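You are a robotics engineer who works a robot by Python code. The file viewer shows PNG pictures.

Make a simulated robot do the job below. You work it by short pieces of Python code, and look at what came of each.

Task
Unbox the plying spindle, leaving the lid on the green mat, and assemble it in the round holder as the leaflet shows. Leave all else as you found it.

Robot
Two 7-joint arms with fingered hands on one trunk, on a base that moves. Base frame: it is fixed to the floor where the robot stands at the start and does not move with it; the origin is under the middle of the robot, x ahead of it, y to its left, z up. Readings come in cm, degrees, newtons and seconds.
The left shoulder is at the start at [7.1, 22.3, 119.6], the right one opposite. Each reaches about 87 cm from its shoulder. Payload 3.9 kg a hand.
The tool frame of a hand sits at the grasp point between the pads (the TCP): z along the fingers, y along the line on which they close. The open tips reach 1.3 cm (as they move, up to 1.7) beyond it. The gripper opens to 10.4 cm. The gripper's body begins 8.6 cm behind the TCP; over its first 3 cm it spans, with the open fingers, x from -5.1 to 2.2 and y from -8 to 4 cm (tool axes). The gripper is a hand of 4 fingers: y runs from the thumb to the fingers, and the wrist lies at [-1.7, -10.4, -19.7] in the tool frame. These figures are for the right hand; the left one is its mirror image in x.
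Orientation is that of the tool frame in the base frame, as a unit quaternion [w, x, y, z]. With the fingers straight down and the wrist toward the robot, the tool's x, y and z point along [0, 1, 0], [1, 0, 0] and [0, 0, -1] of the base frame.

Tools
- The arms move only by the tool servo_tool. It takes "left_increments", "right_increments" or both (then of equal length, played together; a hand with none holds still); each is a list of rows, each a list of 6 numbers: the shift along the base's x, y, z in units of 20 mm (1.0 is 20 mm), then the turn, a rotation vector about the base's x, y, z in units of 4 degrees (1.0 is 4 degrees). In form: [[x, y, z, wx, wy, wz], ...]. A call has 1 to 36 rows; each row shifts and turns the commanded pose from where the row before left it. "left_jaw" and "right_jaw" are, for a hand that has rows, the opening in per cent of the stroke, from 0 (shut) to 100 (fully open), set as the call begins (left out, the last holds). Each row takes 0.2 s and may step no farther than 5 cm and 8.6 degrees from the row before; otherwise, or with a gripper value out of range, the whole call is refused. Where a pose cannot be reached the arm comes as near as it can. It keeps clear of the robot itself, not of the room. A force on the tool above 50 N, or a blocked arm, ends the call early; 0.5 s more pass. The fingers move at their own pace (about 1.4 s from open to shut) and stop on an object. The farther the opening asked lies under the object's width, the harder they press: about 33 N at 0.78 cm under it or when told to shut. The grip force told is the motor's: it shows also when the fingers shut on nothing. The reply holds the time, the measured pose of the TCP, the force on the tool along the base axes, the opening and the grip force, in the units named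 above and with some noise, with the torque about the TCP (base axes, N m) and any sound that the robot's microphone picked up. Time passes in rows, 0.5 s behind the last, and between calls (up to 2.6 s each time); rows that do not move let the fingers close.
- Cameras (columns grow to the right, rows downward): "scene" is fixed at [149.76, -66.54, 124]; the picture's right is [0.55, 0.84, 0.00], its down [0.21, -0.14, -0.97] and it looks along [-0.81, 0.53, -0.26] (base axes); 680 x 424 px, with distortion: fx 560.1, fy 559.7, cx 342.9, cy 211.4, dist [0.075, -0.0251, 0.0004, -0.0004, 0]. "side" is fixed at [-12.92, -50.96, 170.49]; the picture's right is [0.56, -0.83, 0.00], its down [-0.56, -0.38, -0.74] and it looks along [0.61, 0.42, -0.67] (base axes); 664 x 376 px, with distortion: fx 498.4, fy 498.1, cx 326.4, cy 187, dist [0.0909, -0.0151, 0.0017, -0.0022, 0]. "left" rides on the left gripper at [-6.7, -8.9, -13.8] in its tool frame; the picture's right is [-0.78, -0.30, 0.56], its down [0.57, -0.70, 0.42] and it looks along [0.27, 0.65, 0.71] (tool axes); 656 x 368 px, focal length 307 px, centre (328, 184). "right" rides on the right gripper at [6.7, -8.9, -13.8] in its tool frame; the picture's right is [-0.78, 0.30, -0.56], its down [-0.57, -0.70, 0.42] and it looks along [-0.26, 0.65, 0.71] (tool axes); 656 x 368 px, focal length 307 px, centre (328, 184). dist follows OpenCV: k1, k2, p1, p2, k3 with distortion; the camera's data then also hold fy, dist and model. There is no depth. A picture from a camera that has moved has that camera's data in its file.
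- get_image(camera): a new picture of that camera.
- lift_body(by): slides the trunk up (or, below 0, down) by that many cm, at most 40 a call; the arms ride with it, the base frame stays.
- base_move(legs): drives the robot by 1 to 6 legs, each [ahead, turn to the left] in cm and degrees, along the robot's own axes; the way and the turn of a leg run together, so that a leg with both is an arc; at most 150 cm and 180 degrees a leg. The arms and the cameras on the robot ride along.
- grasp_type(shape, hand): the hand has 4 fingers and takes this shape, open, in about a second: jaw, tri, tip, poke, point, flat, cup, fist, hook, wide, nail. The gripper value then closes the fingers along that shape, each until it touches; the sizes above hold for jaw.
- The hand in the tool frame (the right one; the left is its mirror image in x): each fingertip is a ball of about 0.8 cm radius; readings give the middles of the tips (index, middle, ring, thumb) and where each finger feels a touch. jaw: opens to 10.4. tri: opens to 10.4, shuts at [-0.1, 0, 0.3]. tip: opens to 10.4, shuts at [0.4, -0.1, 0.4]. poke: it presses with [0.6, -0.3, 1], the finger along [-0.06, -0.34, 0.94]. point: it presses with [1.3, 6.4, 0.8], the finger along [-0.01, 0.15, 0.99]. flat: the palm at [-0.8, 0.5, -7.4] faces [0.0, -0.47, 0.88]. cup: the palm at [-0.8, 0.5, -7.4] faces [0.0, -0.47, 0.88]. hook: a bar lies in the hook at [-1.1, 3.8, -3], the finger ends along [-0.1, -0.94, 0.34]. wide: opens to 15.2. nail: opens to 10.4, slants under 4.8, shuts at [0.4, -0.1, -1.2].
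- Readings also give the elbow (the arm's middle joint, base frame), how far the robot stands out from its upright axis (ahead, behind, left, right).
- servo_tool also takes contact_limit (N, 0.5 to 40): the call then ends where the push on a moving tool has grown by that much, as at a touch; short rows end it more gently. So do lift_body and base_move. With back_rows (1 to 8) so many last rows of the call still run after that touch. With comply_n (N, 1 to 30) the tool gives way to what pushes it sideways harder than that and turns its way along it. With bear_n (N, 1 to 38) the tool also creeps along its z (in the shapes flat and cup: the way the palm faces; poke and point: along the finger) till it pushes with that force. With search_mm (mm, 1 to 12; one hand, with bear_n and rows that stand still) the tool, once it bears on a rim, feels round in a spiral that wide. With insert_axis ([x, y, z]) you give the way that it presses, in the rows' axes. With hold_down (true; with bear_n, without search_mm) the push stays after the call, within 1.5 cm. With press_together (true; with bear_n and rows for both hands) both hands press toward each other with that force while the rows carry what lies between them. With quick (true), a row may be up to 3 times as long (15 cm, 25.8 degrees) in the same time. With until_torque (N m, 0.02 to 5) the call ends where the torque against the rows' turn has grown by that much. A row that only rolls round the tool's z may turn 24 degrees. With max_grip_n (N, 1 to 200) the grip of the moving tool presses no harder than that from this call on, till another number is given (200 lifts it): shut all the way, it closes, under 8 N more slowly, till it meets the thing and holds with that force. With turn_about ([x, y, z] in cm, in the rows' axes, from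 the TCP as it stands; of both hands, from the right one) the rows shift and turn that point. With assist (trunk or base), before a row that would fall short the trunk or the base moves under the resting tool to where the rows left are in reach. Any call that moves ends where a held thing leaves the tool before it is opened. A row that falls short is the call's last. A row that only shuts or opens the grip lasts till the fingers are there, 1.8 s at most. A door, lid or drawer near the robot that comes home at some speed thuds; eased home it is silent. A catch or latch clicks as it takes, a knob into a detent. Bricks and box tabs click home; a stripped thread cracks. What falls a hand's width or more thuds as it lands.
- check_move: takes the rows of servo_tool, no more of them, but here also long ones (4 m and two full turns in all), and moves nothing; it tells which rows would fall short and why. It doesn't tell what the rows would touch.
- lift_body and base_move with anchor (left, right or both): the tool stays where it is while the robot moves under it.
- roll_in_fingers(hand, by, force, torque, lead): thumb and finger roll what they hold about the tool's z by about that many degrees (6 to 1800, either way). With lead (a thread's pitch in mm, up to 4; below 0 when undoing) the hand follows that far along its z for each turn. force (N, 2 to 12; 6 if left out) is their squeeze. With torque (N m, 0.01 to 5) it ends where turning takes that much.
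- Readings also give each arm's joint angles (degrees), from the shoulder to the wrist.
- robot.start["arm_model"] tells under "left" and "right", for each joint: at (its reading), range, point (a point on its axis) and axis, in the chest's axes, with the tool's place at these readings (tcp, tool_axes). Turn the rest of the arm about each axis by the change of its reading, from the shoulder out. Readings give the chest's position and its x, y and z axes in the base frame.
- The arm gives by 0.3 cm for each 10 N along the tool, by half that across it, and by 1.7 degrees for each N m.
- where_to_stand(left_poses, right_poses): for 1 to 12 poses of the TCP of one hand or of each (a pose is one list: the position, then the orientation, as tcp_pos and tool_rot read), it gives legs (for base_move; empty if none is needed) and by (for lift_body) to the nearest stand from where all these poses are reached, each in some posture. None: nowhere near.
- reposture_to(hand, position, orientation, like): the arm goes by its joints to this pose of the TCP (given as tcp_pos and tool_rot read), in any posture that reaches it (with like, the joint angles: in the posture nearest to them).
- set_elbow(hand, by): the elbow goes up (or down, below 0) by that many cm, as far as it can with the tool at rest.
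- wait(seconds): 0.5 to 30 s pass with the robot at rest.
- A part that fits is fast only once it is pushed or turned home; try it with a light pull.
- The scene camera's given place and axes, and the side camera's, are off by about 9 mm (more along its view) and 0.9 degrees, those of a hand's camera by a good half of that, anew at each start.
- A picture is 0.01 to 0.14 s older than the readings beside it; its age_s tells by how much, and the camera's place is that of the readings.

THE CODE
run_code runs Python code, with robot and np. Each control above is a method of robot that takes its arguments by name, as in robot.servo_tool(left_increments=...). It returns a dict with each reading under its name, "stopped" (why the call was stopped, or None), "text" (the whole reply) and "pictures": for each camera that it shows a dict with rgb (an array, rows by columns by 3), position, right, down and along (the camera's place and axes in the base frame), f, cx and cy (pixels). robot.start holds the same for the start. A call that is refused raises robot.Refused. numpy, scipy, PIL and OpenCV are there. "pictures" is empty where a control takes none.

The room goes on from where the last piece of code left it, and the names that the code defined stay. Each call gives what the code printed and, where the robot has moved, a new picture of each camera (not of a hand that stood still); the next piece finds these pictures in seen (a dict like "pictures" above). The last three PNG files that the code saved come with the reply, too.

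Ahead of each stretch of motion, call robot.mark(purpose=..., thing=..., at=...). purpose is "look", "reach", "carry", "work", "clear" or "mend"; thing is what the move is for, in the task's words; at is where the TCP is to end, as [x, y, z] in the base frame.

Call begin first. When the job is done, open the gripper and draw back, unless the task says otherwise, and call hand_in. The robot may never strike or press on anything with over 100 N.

Request:
begin()

```text
The code runs in /workdir/runs/start0.
time_s: 0.0
left_tcp_pos: [41.33, 14.4, 99.94]
left_tool_rot: [0.0, 0.708, 0.706, 0.0]
left_wrist_force: [0.0, -0.4, -0.4]
left_ft_torque: [-0.01, -0.03, -0.02]
left_grip_width: 10.36
left_finger_force: 0.1
left_shape: jaw
left_fingertips: [[-1.19, 5.88, 0.28], [1.1, 5.96, 0.45], [3.45, 6.01, -0.02], [0.06, -6.05, 0.1]]
left_joint angles: [3.4, -5.3, -26.8, 143.7, -20.9, -113.3, 12.5]
left_elbow: [11.4, 18.0, 91.37]
right_tcp_pos: [48.17, -31.91, 106.69]
right_tool_rot: [0.0, 0.707, 0.707, 0.0]
right_wrist_force: [-0.9, 0.4, 0.2]
right_ft_torque: [-0.03, 0.03, -0.01]
right_grip_width: 10.36
right_finger_force: 0.0
right_shape: jaw
right_fingertips: [[1.2, 5.95, 0.26], [-1.06, 6.02, 0.47], [-3.48, 5.89, -0.03], [-0.07, -5.95, 0.09]]
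right_joint angles: [0.7, 74.2, 11.5, 138.0, 62.1, -83.1, 43.3]
right_elbow: [10.04, -50.05, 112.25]
trunk travel left (down, up): [-64.9, 29.1]
robot x, y, heading: [0.1, 0.19, -0.2]
stands out: [56.0, 23.5, 28.3, 58.0]
chest position: [0.03, -0.03, 119.57]
chest axes: [[1.0, 0.0, -0.0001], [0.0, 1.0, 0.0001], [0.0001, -0.0001, 1.0]]
at 0 s; pictures: scene, right, left, side
```

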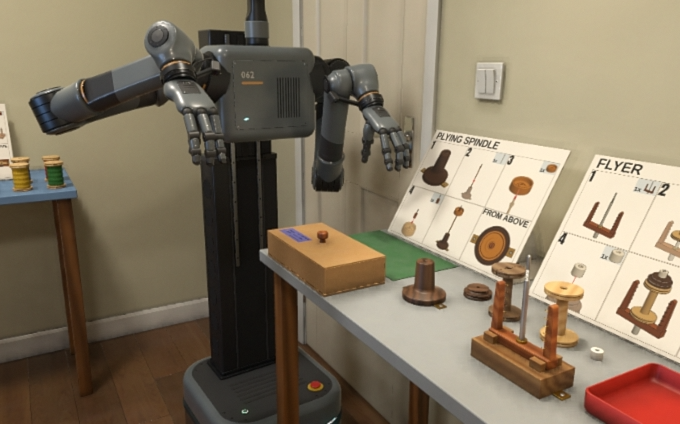

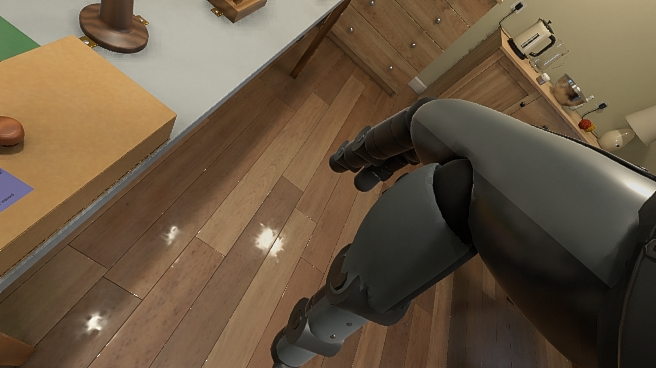

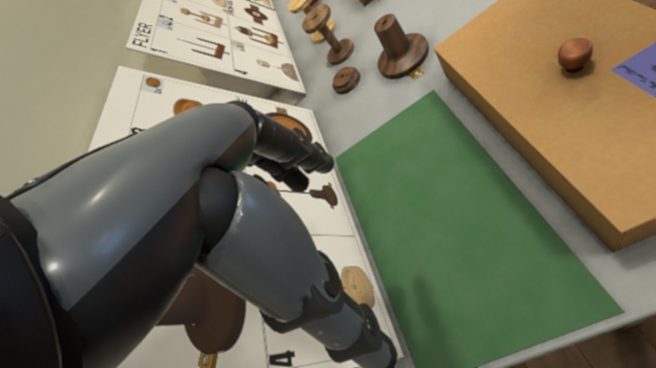

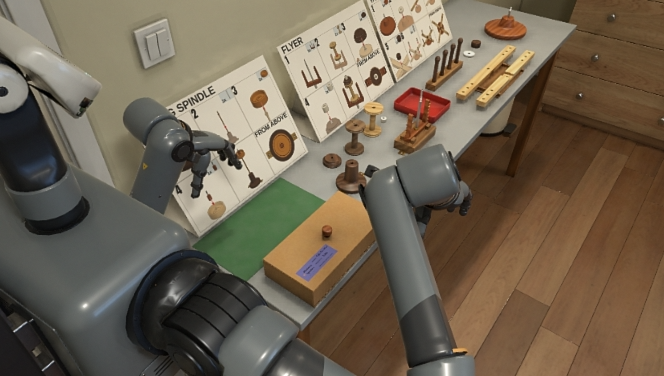

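```python
import cv2, os
from PIL import Image
print(os.getcwd())
print(robot.start.keys())
P=robot.start['pictures']
for k,v in P.items():
    print(k, {a:(b if a!='rgb' else b.shape) for a,b in v.items()})
def crop(pic,box,s,name):
    im=pic['rgb'] if isinstance(pic,dict) else pic
    x0,y0,x1,y1=box
    c=im[y0:y1,x0:x1]
    c=cv2.resize(c,None,fx=s,fy=s,interpolation=cv2.INTER_CUBIC)
    Image.fromarray(c).save(name)
crop(P['scene'],(380,120,580,290),6,'a.png')
crop(P['side'],(150,40,330,240),5,'b.png')
crop(P['scene'],(250,200,680,424),3,'c.png')
print(robot.start['arm_model'])
```

```text
/workdir/runs/start0
dict_keys(['stopped', 'text', 'time_s', 'left_tcp_pos', 'left_tool_rot', 'left_wrist_force', 'left_ft_torque', 'left_grip_width', 'left_finger_force', 'left_shape', 'left_fingertips', 'left_joint angles', 'left_elbow', 'right_tcp_pos', 'right_tool_rot', 'right_wrist_force', 'right_ft_torque', 'right_grip_width', 'right_finger_force', 'right_shape', 'right_fingertips', 'right_joint angles', 'right_elbow', 'trunk travel left (down, up)', 'robot x, y, heading', 'stands out', 'chest position', 'chest axes', 'pictures', 'arm_model'])
scene {'position': array([149.76, -66.54, 124.  ]), 'right': array([0.5489, 0.8359, 0.    ]), 'down': array([ 0.2149, -0.1411, -0.9664]), 'along': array([-0.8078,  0.5304, -0.2571]), 'f': 560.1, 'cx': 342.9, 'cy': 211.4, 'fy': 559.7, 'dist': array([ 0.075 , -0.0251,  0.0004, -0.0004,  0.    ]), 'model': 'radial', 'age_s': 0.055, 'rgb': (424, 680, 3)}
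right {'position': array([ 39.27, -25.25, 120.47]), 'right': array([ 0.2965, -0.7761,  0.5564]), 'down': array([-0.7012, -0.5726, -0.425 ]), 'along': array([ 0.6484, -0.2641, -0.7139]), 'f': 306.9, 'cx': 328.0, 'cy': 184.0, 'age_s': 0.018, 'rgb': (368, 656, 3)}
left {'position': array([ 32.29,   7.7 , 113.69]), 'right': array([-0.2958, -0.7752, -0.5582]), 'down': array([-0.7018,  0.5728, -0.4236]), 'along': array([ 0.6481,  0.2664, -0.7135]), 'f': 306.9, 'cx': 328.0, 'cy': 184.0, 'age_s': 0.038, 'rgb': (368, 656, 3)}
side {'position': array([-12.92, -50.96, 170.49]), 'right': array([ 0.5617, -0.8274,  0.    ]), 'down': array([-0.5567, -0.3779, -0.7398]), 'along': array([ 0.6121,  0.4155, -0.6729]), 'f': 498.4, 'cx': 326.4, 'cy': 187.0, 'fy': 498.1, 'dist': array([ 0.0909, -0.0151,  0.0017, -0.0022,  0.    ]), 'model': 'radial', 'age_s': 0.048, 'rgb': (376, 664, 3)}
{'left': {'at': [3.36, -5.31, -26.77, 143.72, -20.93, -113.31, 12.55], 'range': [[-66.0, 170.0], [-23.0, 147.0], [-147.0, 147.0], [2.0, 144.0], [-164.0, 164.0], [-115.0, 115.0], [-172.0, 172.0]], 'point': [[6.99, 15.37, 0.01], [7.11, 22.32, 0.01], [7.58, 21.51, -8.62], [11.3, 18.24, -28.47], [18.72, 14.79, -20.67], [30.86, 16.18, -0.04], [34.17, 16.18, -4.43]], 'axis': [[0.0, -0.9554, -0.2954], [0.9983, -0.0173, 0.0561], [-0.0542, 0.0931, 0.9942], [-0.4697, -0.881, 0.0569], [-0.4777, 0.1994, -0.8556], [-0.1734, -0.9761, -0.1307], [-0.6018, 0.0, 0.7986]], 'slides': [False, False, False, False, False, False, False], 'tcp': [41.31, 14.5, -19.69], 'tool_axes': [[-0.0001, 1.0, 0.0], [1.0, 0.0001, 0.0], [0.0, 0.0, -1.0]]}, 'right': {'at': [0.7, 74.24, 11.55, 137.98, 62.15, -83.07, 43.31], 'range': [[-66.0, 170.0], [-23.0, 147.0], [-147.0, 147.0], [2.0, 144.0], [-164.0, 164.0], [-115.0, 115.0], [-172.0, 172.0]], 'point':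 [[6.99, -15.34, 0.01], [7.01, -22.29, 0.01], [7.07, -30.64, -2.34], [10.12, -50.27, -7.23], [19.38, -44.88, -3.63], [37.8, -33.58, 6.75], [41.11, -33.58, 2.36]], 'axis': [[0.0, -0.9553, 0.2956], [-0.9999, -0.0036, -0.0118], [0.0067, -0.9624, -0.2714], [-0.2103, -0.2667, 0.9405], [0.6495, 0.681, 0.3384], [0.5478, -0.7276, 0.4129], [0.6019, -0.0001, -0.7986]], 'slides': [False, False, False, False, False, False, False], 'tcp': [48.25, -31.9, -12.9], 'tool_axes': [[0.0, 1.0, -0.0001], [1.0, 0.0, 0.0001], [0.0001, -0.0001, -1.0]]}}
at 0 s; pictures: a.png, b.png, c.png
```

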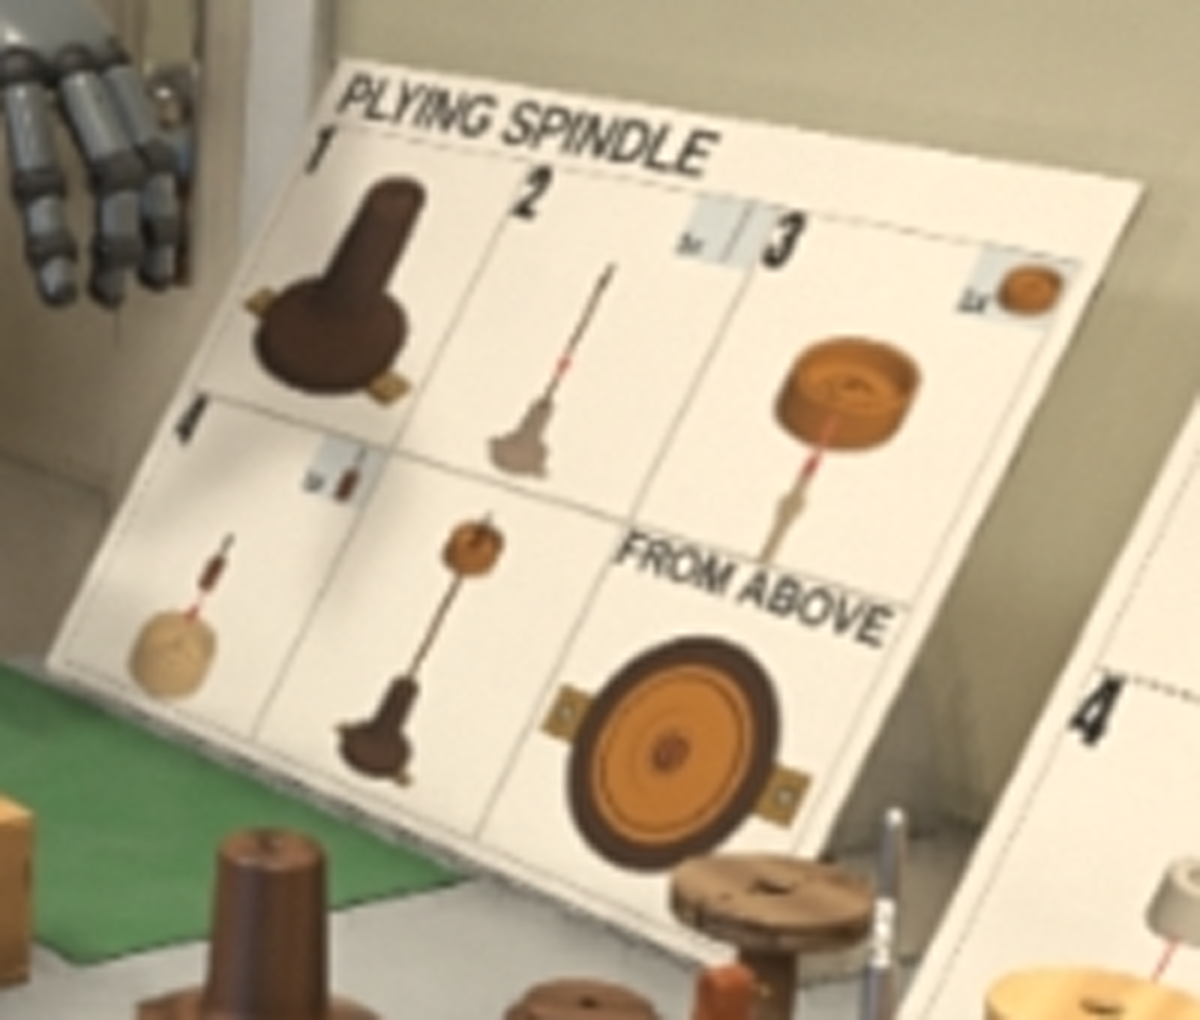

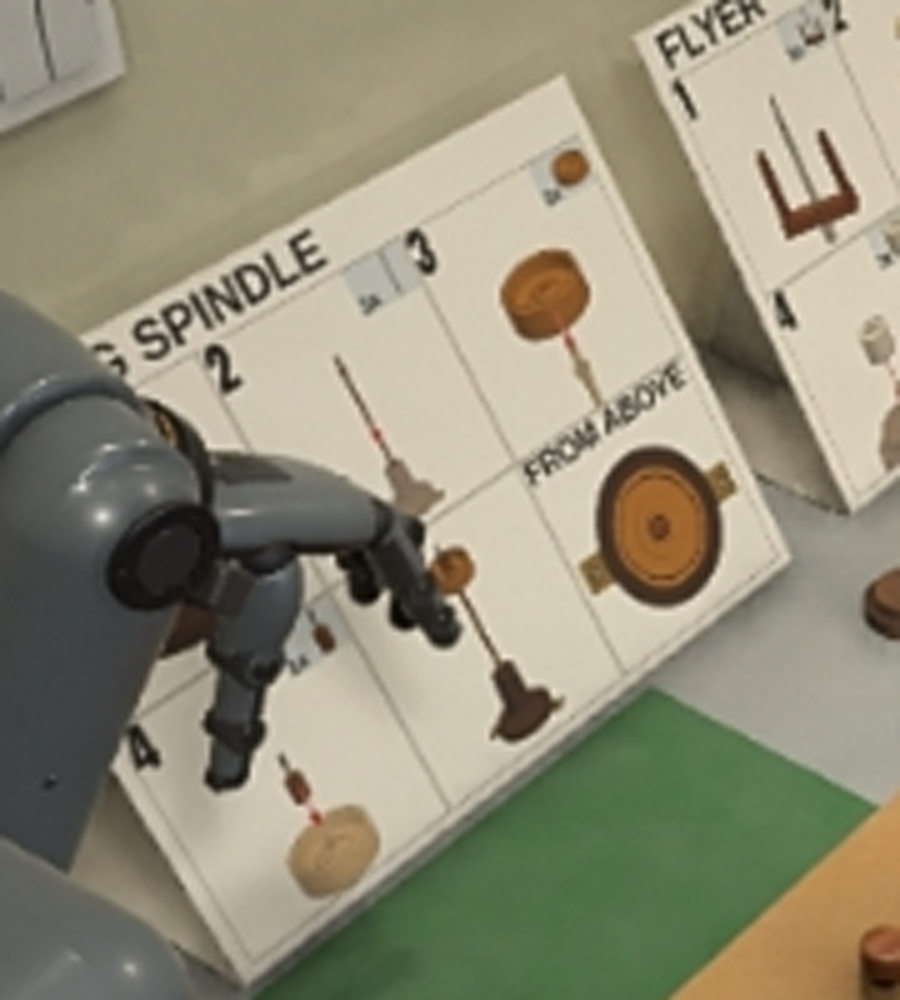

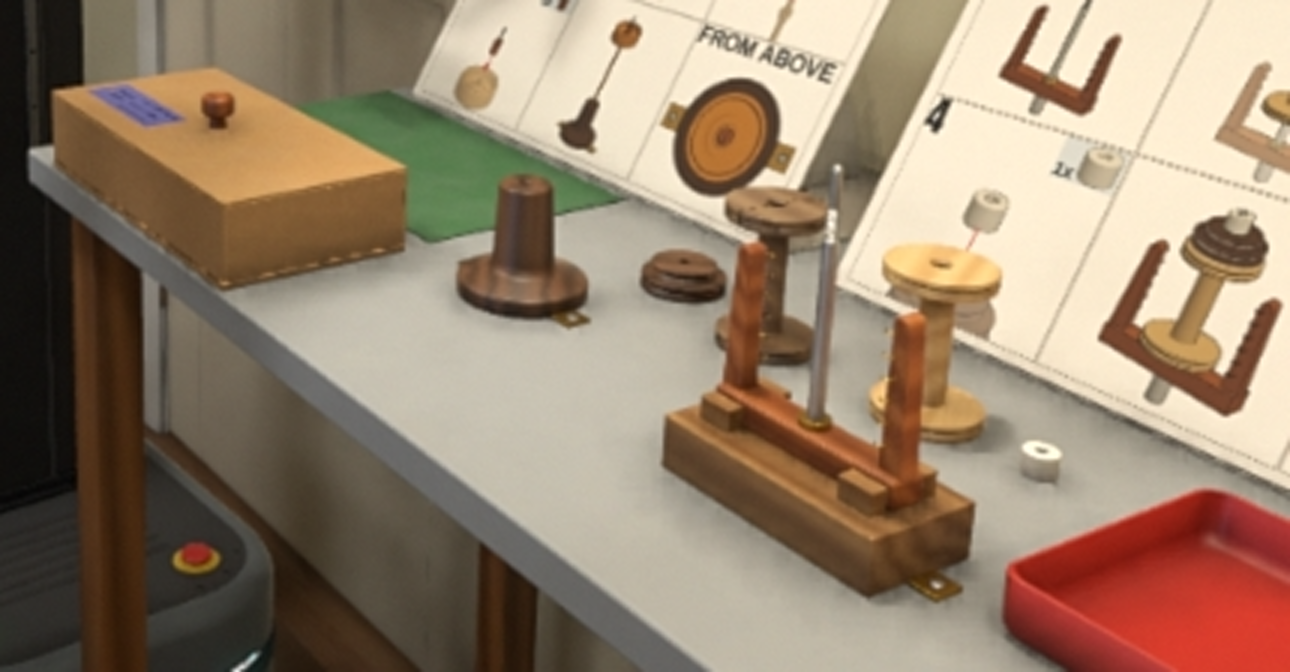

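```python
from scipy.spatial.transform import Rotation as Rot
def avg(cam,n=8):
    ps=[robot.get_image(camera=cam) for i in range(n)]
    ps=[p['pictures'][cam] for p in ps]
    o=dict(ps[0]); o['rgb']=np.clip(np.mean([p['rgb'].astype(float) for p in ps],0)+.5,0,255).astype(np.uint8)
    for k in ['position','right','down','along']:
        o[k]=np.mean([p[k] for p in ps],0)
    return o
def ray(p,u,v):
    if 'dist' in p:
        K=np.array([[p['f'],0,p['cx']],[0,p['fy'],p['cy']],[0,0,1]])
        x,y=cv2.undistortPoints(np.array([[[u,v]]],float),K,np.array(p['dist']))[0,0]
    else:
        x,y=(u-p['cx'])/p['f'],(v-p['cy'])/p['f']
    d=x*np.array(p['right'])+y*np.array(p['down'])+np.array(p['along'])
    return np.array(p['position']),d/np.linalg.norm(d)
def proj(p,X):
    X=np.atleast_2d(np.array(X,float))-p['position']
    c=np.stack([X@p['right'],X@p['down'],X@p['along']],1)
    x=c[:,0]/c[:,2];y=c[:,1]/c[:,2]
    if 'dist' in p:
        k1,k2,p1,p2,k3=p['dist'];r2=x*x+y*y
        f=1+k1*r2+k2*r2**2+k3*r2**3
        x,y=x*f+2*p1*x*y+p2*(r2+2*x*x),y*f+p1*(r2+2*y*y)+2*p2*x*y
    return np.stack([p['f']*x+p['cx'],p.get('fy',p['f'])*y+p['cy']],1).squeeze()
def tri(obs):
    A=np.zeros((3,3));b=np.zeros(3)
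    rs=[ray(*o) for o in obs]
    for o,d in rs:
        M=np.eye(3)-np.outer(d,d);A+=M;b+=M@o
    X=np.linalg.solve(A,b)
    return X.round(2),[round(float(np.linalg.norm(np.cross(X-o,d))),2) for o,d in rs]
def onz(p,u,v,z):
    o,d=ray(p,u,v);return (o+d*(z-o[2])/d[2]).round(2)
def gcrop(pic,box,s,name,step=10,pts=None):
    im=pic['rgb'] if isinstance(pic,dict) else pic
    x0,y0,x1,y1=box
    c=cv2.resize(im[y0:y1,x0:x1],None,fx=s,fy=s,interpolation=cv2.INTER_CUBIC).copy()
    for x in range((x0//step+1)*step,x1,step):
        X=int((x-x0+.5)*s); cv2.line(c,(X,0),(X,8),(255,255,0),1); cv2.putText(c,str(x),(X-12,20),0,.38,(255,255,0),1)
        for y in range((y0//step+1)*step,y1,step):
            Y=int((y-y0+.5)*s); cv2.circle(c,(X,Y),1,(0,255,255),-1)
    for y in range((y0//step+1)*step,y1,step):
        Y=int((y-y0+.5)*s); cv2.line(c,(0,Y),(8,Y),(255,255,0),1); cv2.putText(c,str(y),(10,Y+4),0,.38,(255,255,0),1)
    if pts is not None:
        for u,v in np.atleast_2d(pts):
            cv2.circle(c,(int((u-x0+.5)*s),int((v-y0+.5)*s)),2,(255,0,0),-1)
    Image.fromarray(c).save(name)
S0={c:avg(c) for c in ['scene','side','left','right']}
gcrop(S0['scene'],(255,215,470,320),6,'a.png')
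gcrop(S0['side'],(180,140,400,320),5,'b.png')
gcrop(S0['left'],(300,0,656,368),3,'c.png',20)
```

```text
at 0 s; pictures: a.png, b.png, c.png
```

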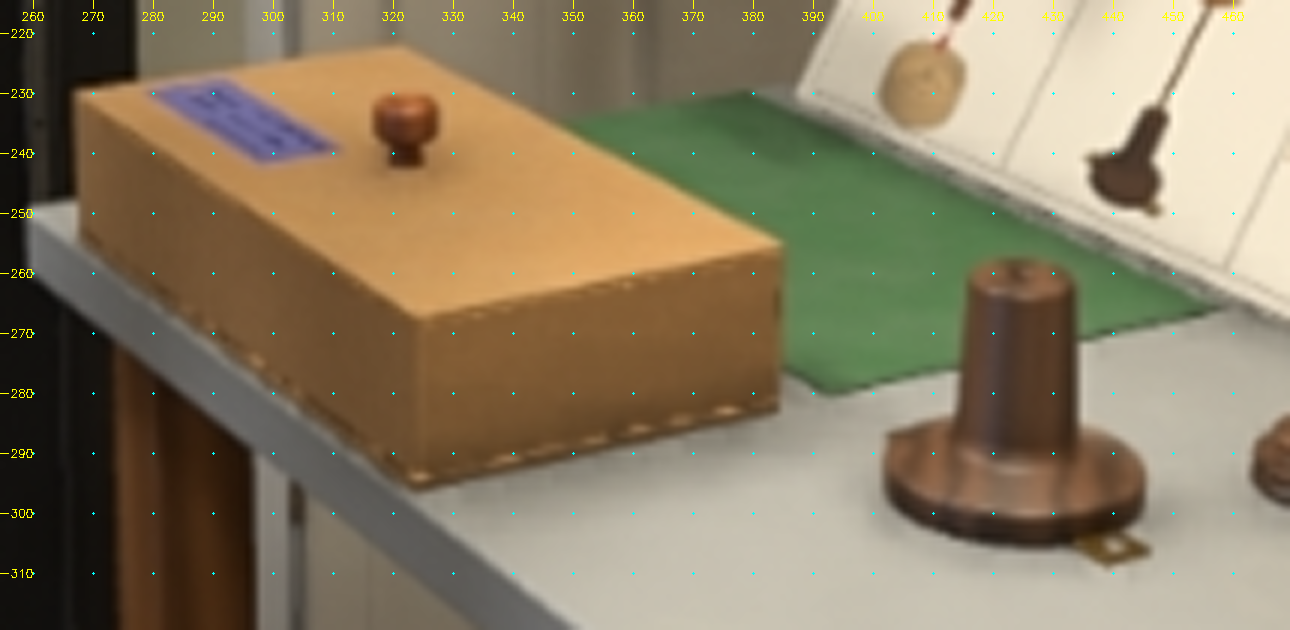

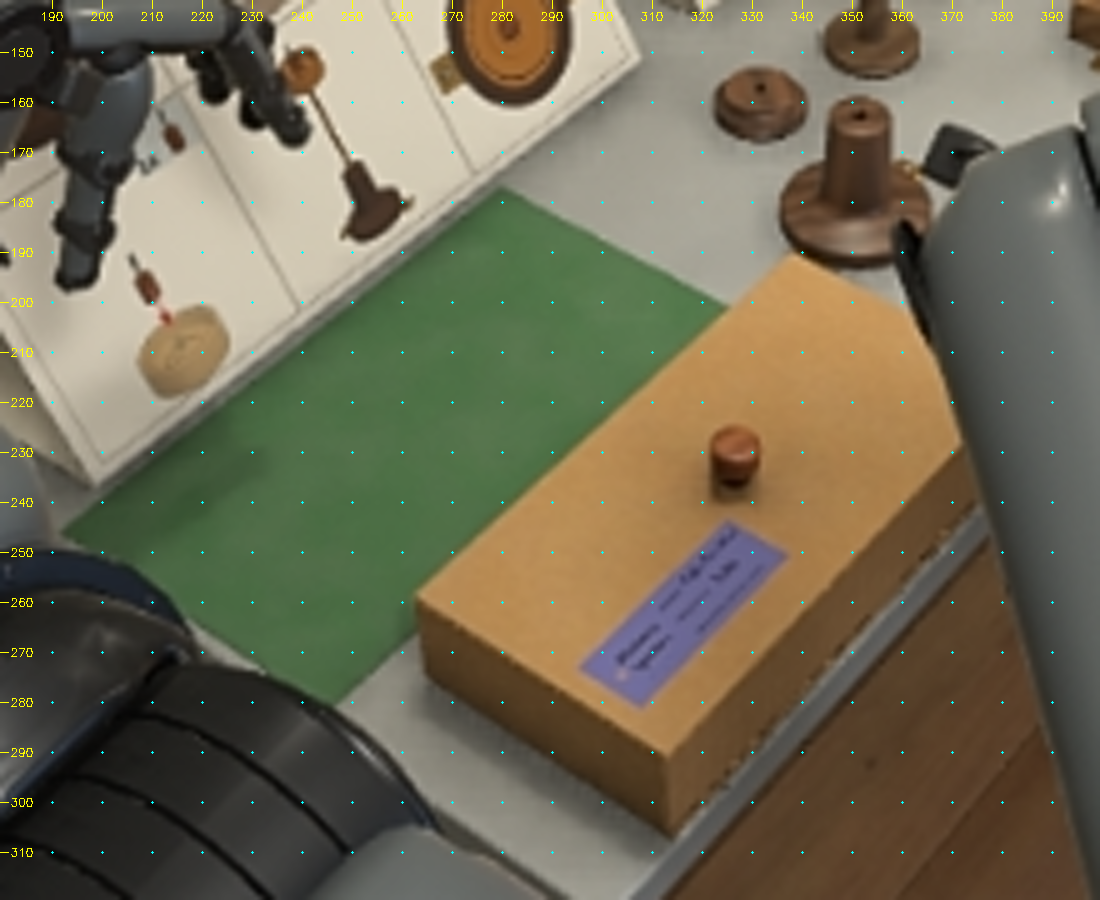

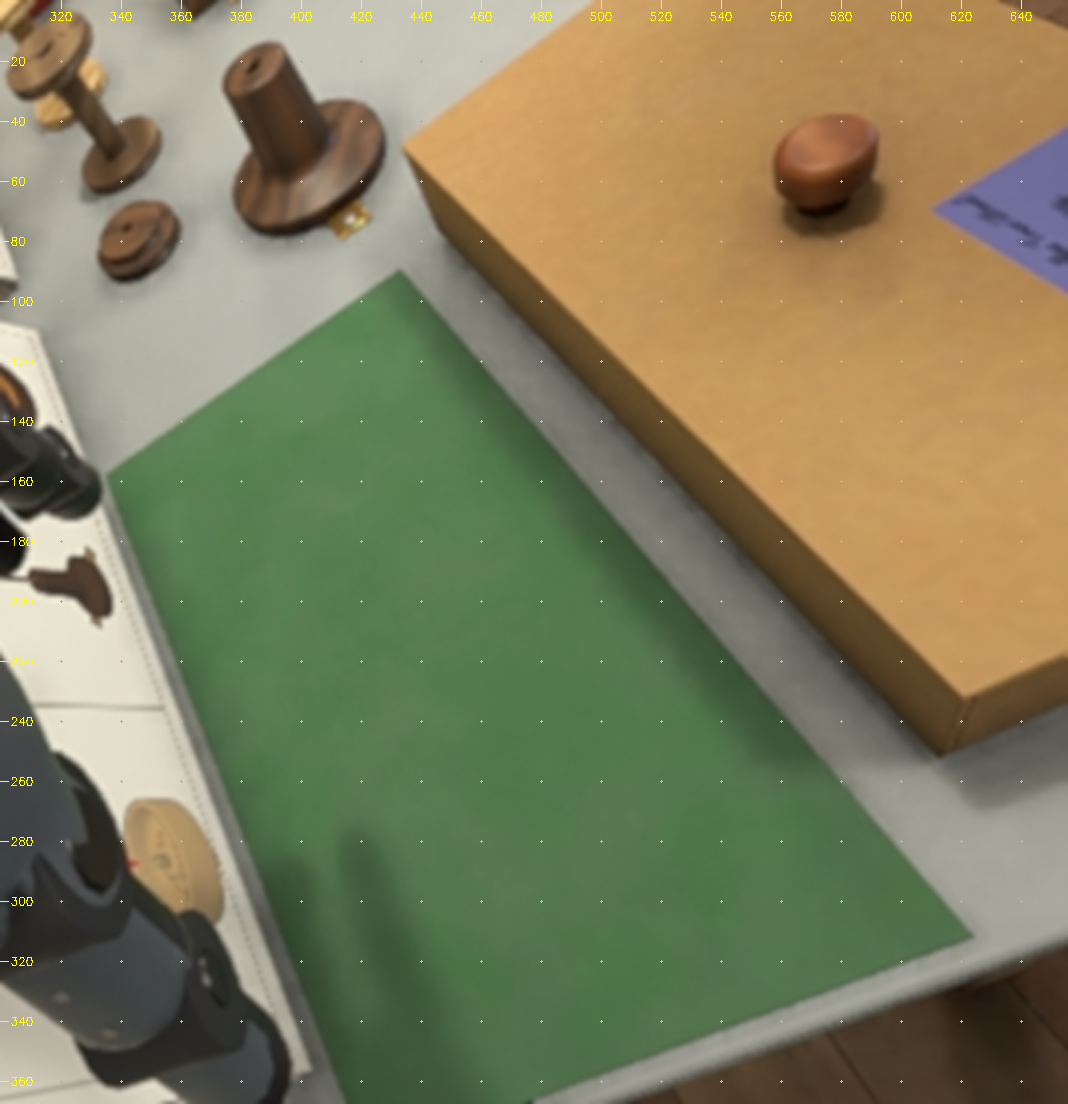

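```python
gcrop(S0['right'],(0,0,260,300),4,'a.png',10)
sc,sd,L,R=[S0[k] for k in ['scene','side','left','right']]
print('lid far-left',tri([(sc,385,255),(sd,338.3,190.3),(L,434.3,49)]))
print('lid near-left',tri([(sc,321.5,222),(sd,262.8,258.7),(L,621.5,232)]))
print('lid near-right',tri([(sc,267,229.7),(sd,313,290)]))
print('lid far-right',tri([(sc,324,267.3),(R,176,116)]))
print('box near-right bottom',tri([(sc,268,254.5),(sd,313.7,306.7)]))
print('knob top',tri([(sc,322.2,232),(sd,326.7,228.3),(L,576,48)]))
print('holder top',tri([(sc,424.7,260),(sd,351.7,162.5),(L,384,22)]))
print('mat far-left',tri([(sc,458,266),(sd,280,177),(L,335.3,157.5)]))
print('mat far-right',tri([(sc,393,280.3),(L,433,89.5)]))
print('mat near-left',tri([(sc,379,229.8),(sd,192,246.5)]))
print('mat near-right',tri([(sd,245,282),(L,624,311.5)]))
```

```text
lid far-left (array([64.96, -1.6 , 86.22]), [0.8, 0.5, 0.4])
lid near-left (array([3.753e+01, 5.000e-02, 8.631e+01]), [0.82, 0.66, 0.37])
lid near-right (array([ 36.55, -13.69,  86.41]), [0.58, 0.58])
lid far-right (array([ 64.57, -15.38,  86.42]), [0.49, 0.49])
box near-right bottom (array([ 36.64, -13.69,  80.43]), [0.55, 0.55])
knob top (array([50.76, -7.67, 88.59]), [0.72, 0.51, 0.35])
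holder top (array([74.63,  0.38, 87.72]), [0.75, 0.49, 0.46])
mat far-left (array([66.16, 17.86, 80.26]), [0.73, 0.59, 0.56])
mat far-right (array([65.3 ,  0.61, 80.63]), [0.52, 0.52])
mat near-left (array([34.56, 20.13, 80.15]), [0.64, 0.64])
mat near-right (array([33.68,  2.13, 79.95]), [0.34, 0.34])
at 0 s; pictures: a.png
```

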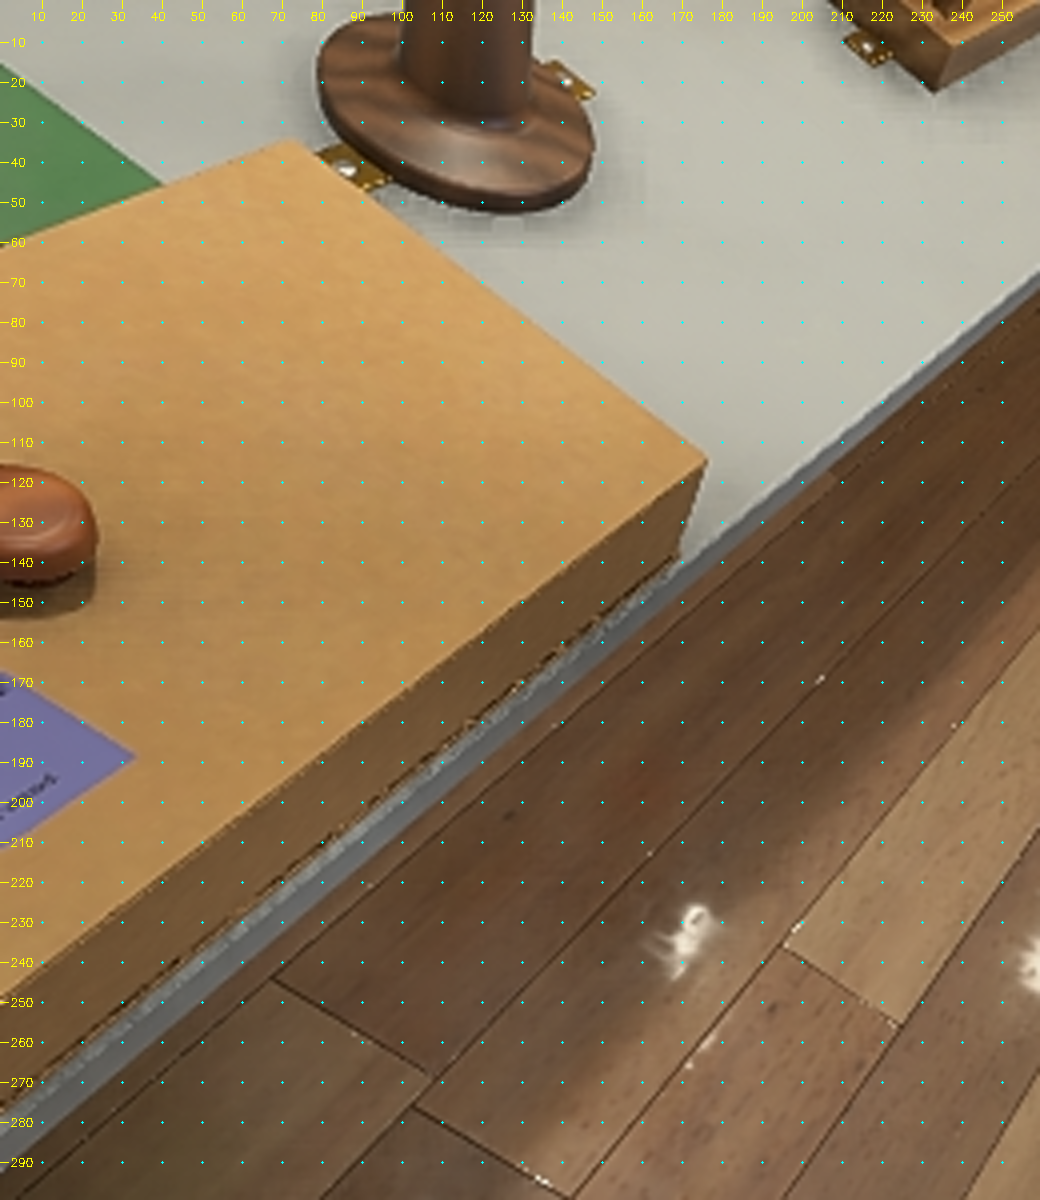

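```python
def qR(q): return Rot.from_quat([q[1],q[2],q[3],q[0]])
def Rq(r):
    x,y,z,w=r.as_quat(); return [w,x,y,z]
def tips(r,h):
    return qR(r[h+'_tool_rot']).apply(np.array(r[h+'_fingertips']))+np.array(r[h+'_tcp_pos'])
st=robot.start
TL,TR=tips(st,'left'),tips(st,'right')
print(TL,TR)
def mosaic(items,name):
    ims=[]
    for it in items:
        gcrop(*it[:3],'_t.png',*it[3:]); ims.append(np.array(Image.open('_t.png')))
    os.remove('_t.png')
    H=max(i.shape[0] for i in ims)
    Image.fromarray(np.hstack([np.pad(i,((0,H-i.shape[0]),(0,4),(0,0))) for i in ims])).save(name)
mosaic([(sc,(175,110,240,180),8,10,proj(sc,TR)),(sc,(350,115,420,185),8,10,proj(sc,TL))],'a.png')
mosaic([(sd,(180,135,255,210),8,10,proj(sd,TL)),(sd,(425,170,485,230),8,10,proj(sd,TR))],'b.png')
mosaic([(L,(240,110,420,368),3.5,10,proj(L,TL)),(R,(250,110,430,368),3.5,10,proj(R,TR))],'c.png')
print(proj(sc,TR),proj(sc,TL),proj(sd,TL),proj(sd,TR),proj(L,TL),proj(R,TR))
```

```text
[[47.20661014 13.19337113 99.66      ]
 [47.29308789 15.48313566 99.49      ]
 [47.34973548 17.83298482 99.96      ]
 [35.28019394 14.47711429 99.84      ]] [[ 54.12 -30.71 106.43]
 [ 54.19 -32.97 106.22]
 [ 54.06 -35.39 106.72]
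 [ 42.22 -31.98 106.6 ]]
[[217.03816366 163.28229502]
 [204.96902928 165.70324614]
 [190.99182847 164.08213261]
 [187.97414177 154.04404569]] [[387.08342964 169.76604644]
 [394.98861465 169.54020329]
 [402.95145208 166.62536962]
 [362.22081359 161.25390182]] [[239.46029213 163.11411687]
 [232.0392318  159.83384814]
 [224.06480826 154.37235531]
 [195.95866    190.45116594]] [[439.31837699 200.10515832]
 [450.75773931 205.5251109 ]
 [463.54430282 209.26884988]
 [416.59480304 242.54582729]] [[315.81695253 163.98498636]
 [292.38225629 183.2181192 ]
 [263.93828931 198.49666057]
 [363.87996706 356.31630664]] [[340.05659335 164.80338054]
 [362.86827328 184.2077873 ]
 [391.98710122 201.77654414]
 [291.43383025 357.40633983]]
at 0 s; pictures: a.png, b.png, c.png
```

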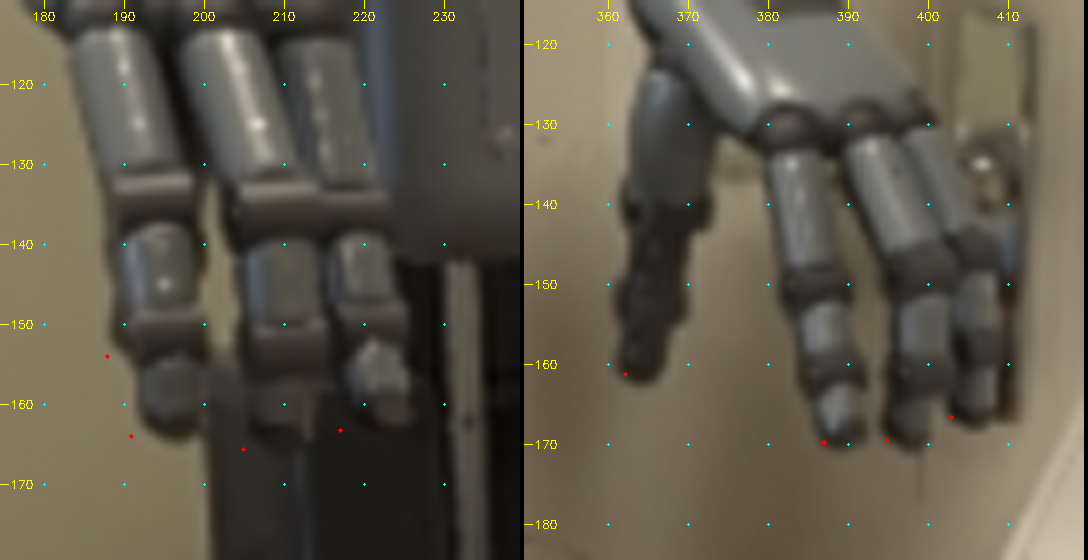

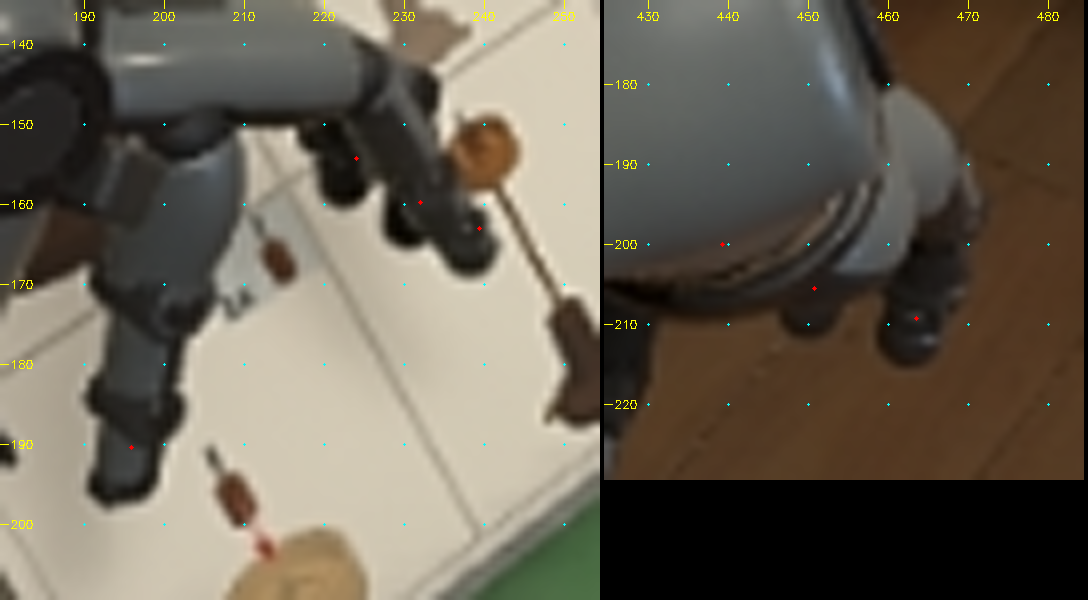

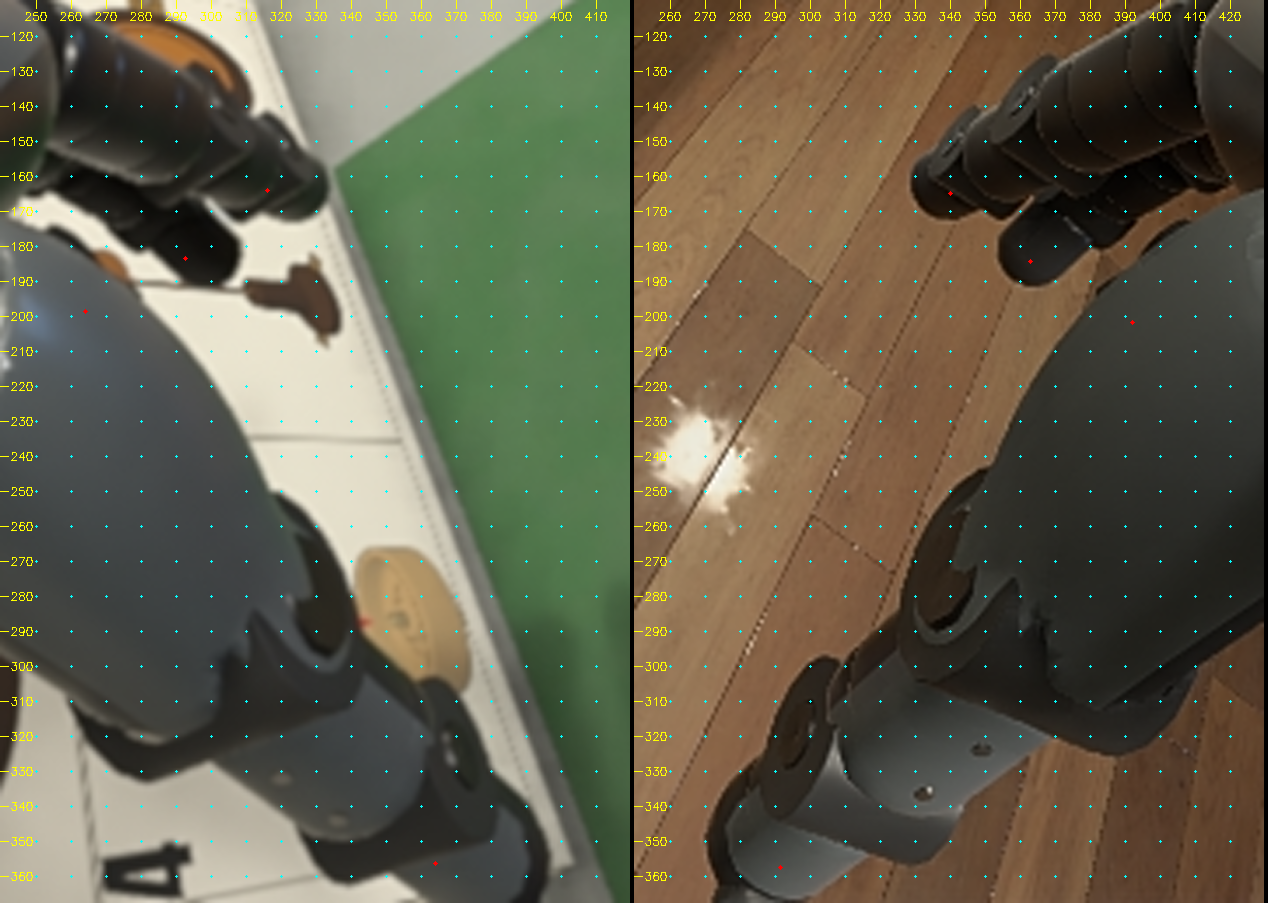

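```python
from scipy.optimize import least_squares
CAMS=['scene','side','left','right']
for k in CAMS: S0[k]['cam']=k
CAL={k:np.zeros(6) for k in CAMS}
def fix(p,cal=None):
    c=(cal or CAL)[p['cam']]
    M=np.stack([p['right'],p['down'],p['along']],1)
    M2=M@Rot.from_rotvec(np.radians(c[3:])).as_matrix()
    o=dict(p);o['position']=np.array(p['position'])+M@c[:3]
    o['right'],o['down'],o['along']=M2.T
    return o
KN=[] # known: pic, X, uv, sigma
def kn(p,X,uv,s=1.): KN.append((p,np.array(X),np.array(uv,float),s))
kn(L,TL[0],(323,163),2);kn(L,TL[1],(299,182),2);kn(L,TL[3],(375,355),4)
kn(R,TR[0],(339,162),2);kn(R,TR[1],(364,181.5),2);kn(R,TR[3],(291,354),4)
for X,uv in zip(TR[:3],[(222,158.5),(210,160),(196,160)]): kn(sc,X,uv,1)
for X,uv in zip(TL,[(389,167),(397.5,167.5),(405.7,164.5),(364.3,159)]): kn(sc,X,uv,1)
for X,uv in zip(TL,[(238,165.5),(230.5,162),(222.3,157.3),(195,193.5)]): kn(sd,X,uv,1)
kn(sd,TR[1],(450,208),1);kn(sd,TR[2],(462.5,211.5),1)
PT={
'lidFL':[(sc,385,255),(sd,338.3,190.3),(L,434.3,49),(R,72,34)],
'lidNL':[(sc,321.5,222),(sd,262.8,258.7),(L,621.5,232)],
'lidNR':[(sc,267,229.7),(sd,313,290)],
'lidFR':[(sc,324,267.3),(R,176.3,114.5)],
'boxNR':[(sc,268,254.5),(sd,313.7,306.7)],
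'hold':[(sc,424.5,260),(sd,351.7,162.5),(L,384,22)],
'matFL':[(sc,458,266),(sd,280,177),(L,335.3,157.5)],
'matFR':[(sc,393,280.3),(L,433,89.5)],
'matNL':[(sc,379,229.8),(sd,192,246.5)],
'matNR':[(sd,245,282),(L,624,311.5)],
'tabN':[(L,415.5,72.3),(R,86,42)],
'tabF':[(sc,440.2,305.5),(R,141.2,20)],
'labFL':[(sd,325.2,243.5),(L,610,69.7),(sc,311.5,239.5)],
'labFR':[(sd,337.5,250.7),(R,33.5,188.5),(sc,298,242)],
'whorlhole':[(sc,478.3,286.5),(sd,331.3,157.3),(L,343.7,76.3)],
}
EQZ=[['lidFL','lidNL','lidNR','lidFR','labFL','labFR'],['matFL','matFR','matNL','matNR']]
def BA(verbose=True):
    names=list(PT)
    X0=[tri([(fix(p),u,v) for p,u,v in PT[n]])[0] for n in names]
    x0=np.r_[np.concatenate([CAL[k] for k in CAMS]),np.ravel(X0)]
    def res(x):
        cal={k:x[6*i:6*i+6] for i,k in enumerate(CAMS)}
        X=dict(zip(names,x[24:].reshape(-1,3)))
        r=[]
        for k in CAMS:
            s=[.5,.5,.8,.52,.52,.52] if k in('scene','side') else [.3,.3,.4,.3,.3,.3]
            r+=list(cal[k]/s)
        for p,Y,uv,s in KN: r+=list((proj(fix(p,cal),Y)-uv)/s)
        for n in names:
            for p,u,v in PT[n]: r+=list((proj(fix(p,cal),X[n])-(u,v))/.6)
        for g in EQZ:
            z=np.array([X[n][2] for n in g]); r+=list((z-z.mean())/.05)
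        return np.array(r)
    s=least_squares(res,x0,loss='soft_l1',f_scale=2)
    for i,k in enumerate(CAMS): CAL[k]=s.x[6*i:6*i+6]
    X=dict(zip(names,s.x[24:].reshape(-1,3)))
    if verbose:
        for k in CAMS: print(k,CAL[k].round(2))
        for n in names: print(n,X[n].round(2),[(p['cam'],(proj(fix(p),X[n])-(u,v)).round(1).tolist()) for p,u,v in PT[n]])
        print([(p['cam'],(proj(fix(p),Y)-uv).round(1).tolist()) for p,Y,uv,s in KN])
    return X
np.set_printoptions(suppress=True,precision=3,linewidth=200)
X=BA()
print('knob top',tri([(fix(sc),322.2,232),(fix(sd),326.7,228.3),(fix(L),576,48)]))
```

```text
scene [-0.6   0.66 -0.51 -0.02  0.01 -0.39]
side [-0.25 -0.12 -0.01  0.22  0.29  0.11]
left [-0.43  0.03 -0.03 -0.14 -0.09  0.04]
right [ 0.02  0.27 -0.05  0.29 -0.03  0.03]
lidFL [65.51 -1.7  86.02] [('scene', [0.0, 0.2]), ('side', [-0.3, -0.1]), ('left', [-0.3, -0.6]), ('right', [-0.2, 0.5])]
lidNL [37.78 -0.07 86.02] [('scene', [-0.6, -0.2]), ('side', [-0.3, -0.0]), ('left', [-0.1, -0.1])]
lidNR [ 37.08 -14.02  86.03] [('scene', [0.3, 0.1]), ('side', [0.1, 0.3])]
lidFR [ 64.72 -15.62  86.01] [('scene', [-0.2, -0.2]), ('right', [0.0, -0.2])]
boxNR [ 37.2  -14.02  80.1 ] [('scene', [0.2, -0.1]), ('side', [0.1, 0.2])]
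hold [75.13  0.27 87.6 ] [('scene', [0.2, -0.1]), ('side', [-0.0, -0.0]), ('left', [0.2, 0.0])]
matFL [66.56 17.87 80.18] [('scene', [0.2, 0.0]), ('side', [0.2, -0.0]), ('left', [0.1, 0.2])]
matFR [65.56  0.53 80.17] [('scene', [0.1, -0.0]), ('left', [0.1, -0.0])]
matNL [35.03 19.69 80.17] [('scene', [-0.1, -0.2]), ('side', [-0.0, -0.2])]
matNR [34.02  2.37 80.18] [('side', [0.1, -0.0]), ('left', [-0.0, 0.0])]
tabN [70.29  0.57 80.43] [('left', [0.7, 0.5]), ('right', [0.3, -0.7])]
tabF [80.24 -0.12 80.37] [('scene', [-0.1, 0.1]), ('right', [-0.0, -0.1])]
labFL [48.97 -9.05 86.04] [('side', [0.2, 0.2]), ('left', [0.1, 0.1]), ('scene', [0.5, 0.2])]
labFR [ 48.84 -12.35  86.03] [('side', [-0.0, -0.3]), ('right', [0.0, 0.3]), ('scene', [0.4, 0.1])]
whorlhole [79.98  9.7  81.83] [('scene', [-0.5, 0.2]), ('side', [0.4, 0.2]), ('left', [-0.9, 0.1])]
[('left', [-0.5, -0.2]), ('left', [-0.1, 0.0]), ('left', [-1.1, -0.8]), ('right', [0.9, 0.5]), ('right', [-1.3, 0.5]), ('right', [0.3, -1.3]), ('scene', [-0.7, 0.3]), ('scene', [-0.7, 1.1]), ('scene', [-0.6, -0.6]), ('scene', [0.7, 0.2]), ('scene', [0.0, -0.4]), ('scene', [-0.3, -0.2]), ('scene', [0.5, -0.2]), ('side', [-0.1, 0.2]), ('side', [-0.0, 0.4]), ('side', [0.2, -0.3]), ('side', [-0.6, -0.3]), ('side', [-0.5, -0.2]), ('side', [-0.3, 0.0])]
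knob top (array([51.28, -7.89, 88.25]), [0.07, 0.06, 0.09])
at 0 s; pictures: none, as the robot has not moved
```

```python
from scipy.spatial.transform import Slerp
STATE={'r':robot.start}
def upd(r):
    s=dict(STATE['r']); s.update({k:v for k,v in r.items() if v is not None or k=='stopped'}); STATE['r']=s; return r
def pose(h):
    r=STATE['r']; return np.array(r[h+'_tcp_pos'],float),qR(r[h+'_tool_rot'])
def RM(x=None,y=None,z=None):
    n=lambda v:np.array(v,float)/np.linalg.norm(v)
    if x is None: z=n(z);y=np.array(y,float);y=n(y-z*(y@z));x=np.cross(y,z)
    elif y is None: x=n(x);z=np.array(z,float);z=n(z-x*(x@z));y=np.cross(z,x)
    return Rot.from_matrix(np.stack([x,y,z],1))
def Rz(a): return Rot.from_euler('z',a,degrees=True)
def Rv(ax,a): ax=np.array(ax,float); return Rot.from_rotvec(np.radians(a)*ax/np.linalg.norm(ax))
DOWN=RM(y=[1,0,0],z=[0,0,-1])
def path(start,wps,v=3.0,w=6.0,blend=3.0,n=None,ease=True):
    """smooth poses through waypoints [(pos,rot or None)], v cm/row, w deg/row"""
    ps=[np.array(start[0],float)];rs=[start[1]]
    for p,r in wps:
        ps.append(np.array(p,float));rs.append(r if r is not None else rs[-1])
    d=[max(np.linalg.norm(ps[i+1]-ps[i])/v,np.degrees((rs[i+1]*rs[i].inv()).magnitude())/w,1e-3) for i in range(len(ps)-1)]
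    s=np.r_[0,np.cumsum(d)];T=s[-1]
    sl=Slerp(s,Rot.concatenate(rs)); ps=np.array(ps)
    def at(t):
        b=min(blend/v,t,T-t)
        tt=np.clip(t+np.linspace(-b,b,9),0,T)
        return np.array([np.interp(tt,s,ps[:,k]).mean() for k in range(3)]),sl(tt).mean()
    if n is None: n=int(np.ceil(T+(2 if ease else 0)))
    if ease and n>2:
        wts=np.minimum(1,np.minimum(np.arange(n)+1,n-np.arange(n))/3.)
    else: wts=np.ones(n)
    ts=np.cumsum(wts)/wts.sum()*T
    return [at(min(t,T)) for t in ts]
def torows(start,poses):
    p,r=start;rows=[]
    for q,s in poses:
        rows.append([float(a) for a in np.r_[(q-p)/2,np.degrees((s*r.inv()).as_rotvec())/4]]);p,r=q,s
    return rows
def rows_to(h,wps,start=None,**k):
    st=start or pose(h); return torows(st,path(st,wps,**k))
def show(r,h):
    ks=['tcp_pos','tool_rot','wrist_force','ft_torque','grip_width','finger_force','joint angles','elbow']
    print('t',r.get('time_s'),'stopped:',r.get('stopped'),{k:r.get(h+'_'+k) for k in ks})
    ex={k:v for k,v in r.items() if k not in robot.start and k not in('text','pictures')}
    if ex: print('  extra',ex)
def go(h,wps,jaw=None,v=3.0,w=6.0,blend=3.0,n=None,ease=True,hold=0,start=None,**kw):
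    rows=rows_to(h,wps,start=start,v=v,w=w,blend=blend,n=n,ease=ease)+[[0]*6]*hold
    a={h+'_increments':rows}; a.update(kw)
    if jaw is not None: a[h+'_jaw']=jaw
    r=upd(robot.servo_tool(**a)); show(r,h); return r
def still(h,n=1,jaw=None,**kw):
    a={h+'_increments':[[0]*6]*n}; a.update(kw)
    if jaw is not None: a[h+'_jaw']=jaw
    r=upd(robot.servo_tool(**a)); show(r,h); return r
def chk(h,wps,start=None):
    p,r=start or pose(h)
    rows=torows((p,r),[(np.array(q,float),s) for q,s in wps])
    o=robot.check_move(**{h+'_increments':rows}); print(o['text']); return o
def pic(cam,n=4):
    p=avg(cam,n);p['cam']=cam;return p
knob=np.array([51.28,-7.87,88.2])
Rl=Rz(-20)*DOWN
o=chk('left',[((51.3,-7.9,93),Rl),((51.3,-7.9,87.9),Rl),((51.3,-7.9,96),Rl),((50.3,10,96),Rl),((50.3,10,87.6),Rl)])
print(o.keys())
o=chk('left',[((51.3,-7.9,93),DOWN),((51.3,-7.9,87.9),DOWN),((51.3,-7.9,96),DOWN),((50.3,10,96),DOWN),((50.3,10,87.6),DOWN)])
print('leaflet', tri([(fix(sc),387,230.5),(fix(sd),198.3,236.5)]), tri([(fix(sc),570.5,150.2),(fix(sd),263,54.6)]), tri([(fix(sd),308,151.3),(fix(L),312,109.5)]))
```

```text
every row is in reach
left fingertips at the last pose, as now bent (base frame): [[55.4, 7.0, 87.2], [56.3, 9.1, 87.1], [57.1, 11.3, 87.5], [44.6, 12.1, 87.4]]
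dict_keys(['stopped', 'text', 'every row is in reach', 'left fingertips at the last pose, as now bent (base frame)', 'pictures'])
every row is in reach
left fingertips at the last pose, as now bent (base frame): [[56.2, 8.9, 87.2], [56.3, 11.2, 87.1], [56.3, 13.6, 87.5], [44.3, 10.1, 87.4]]
leaflet (array([37.83, 20.3 , 80.58]), [0.05, 0.05]) (array([ 80.67,  32.54, 106.48]), [0.03, 0.03]) (array([79.54, 17.67, 80.91]), [0.05, 0.05])
at 0 s; pictures: scene, side
```

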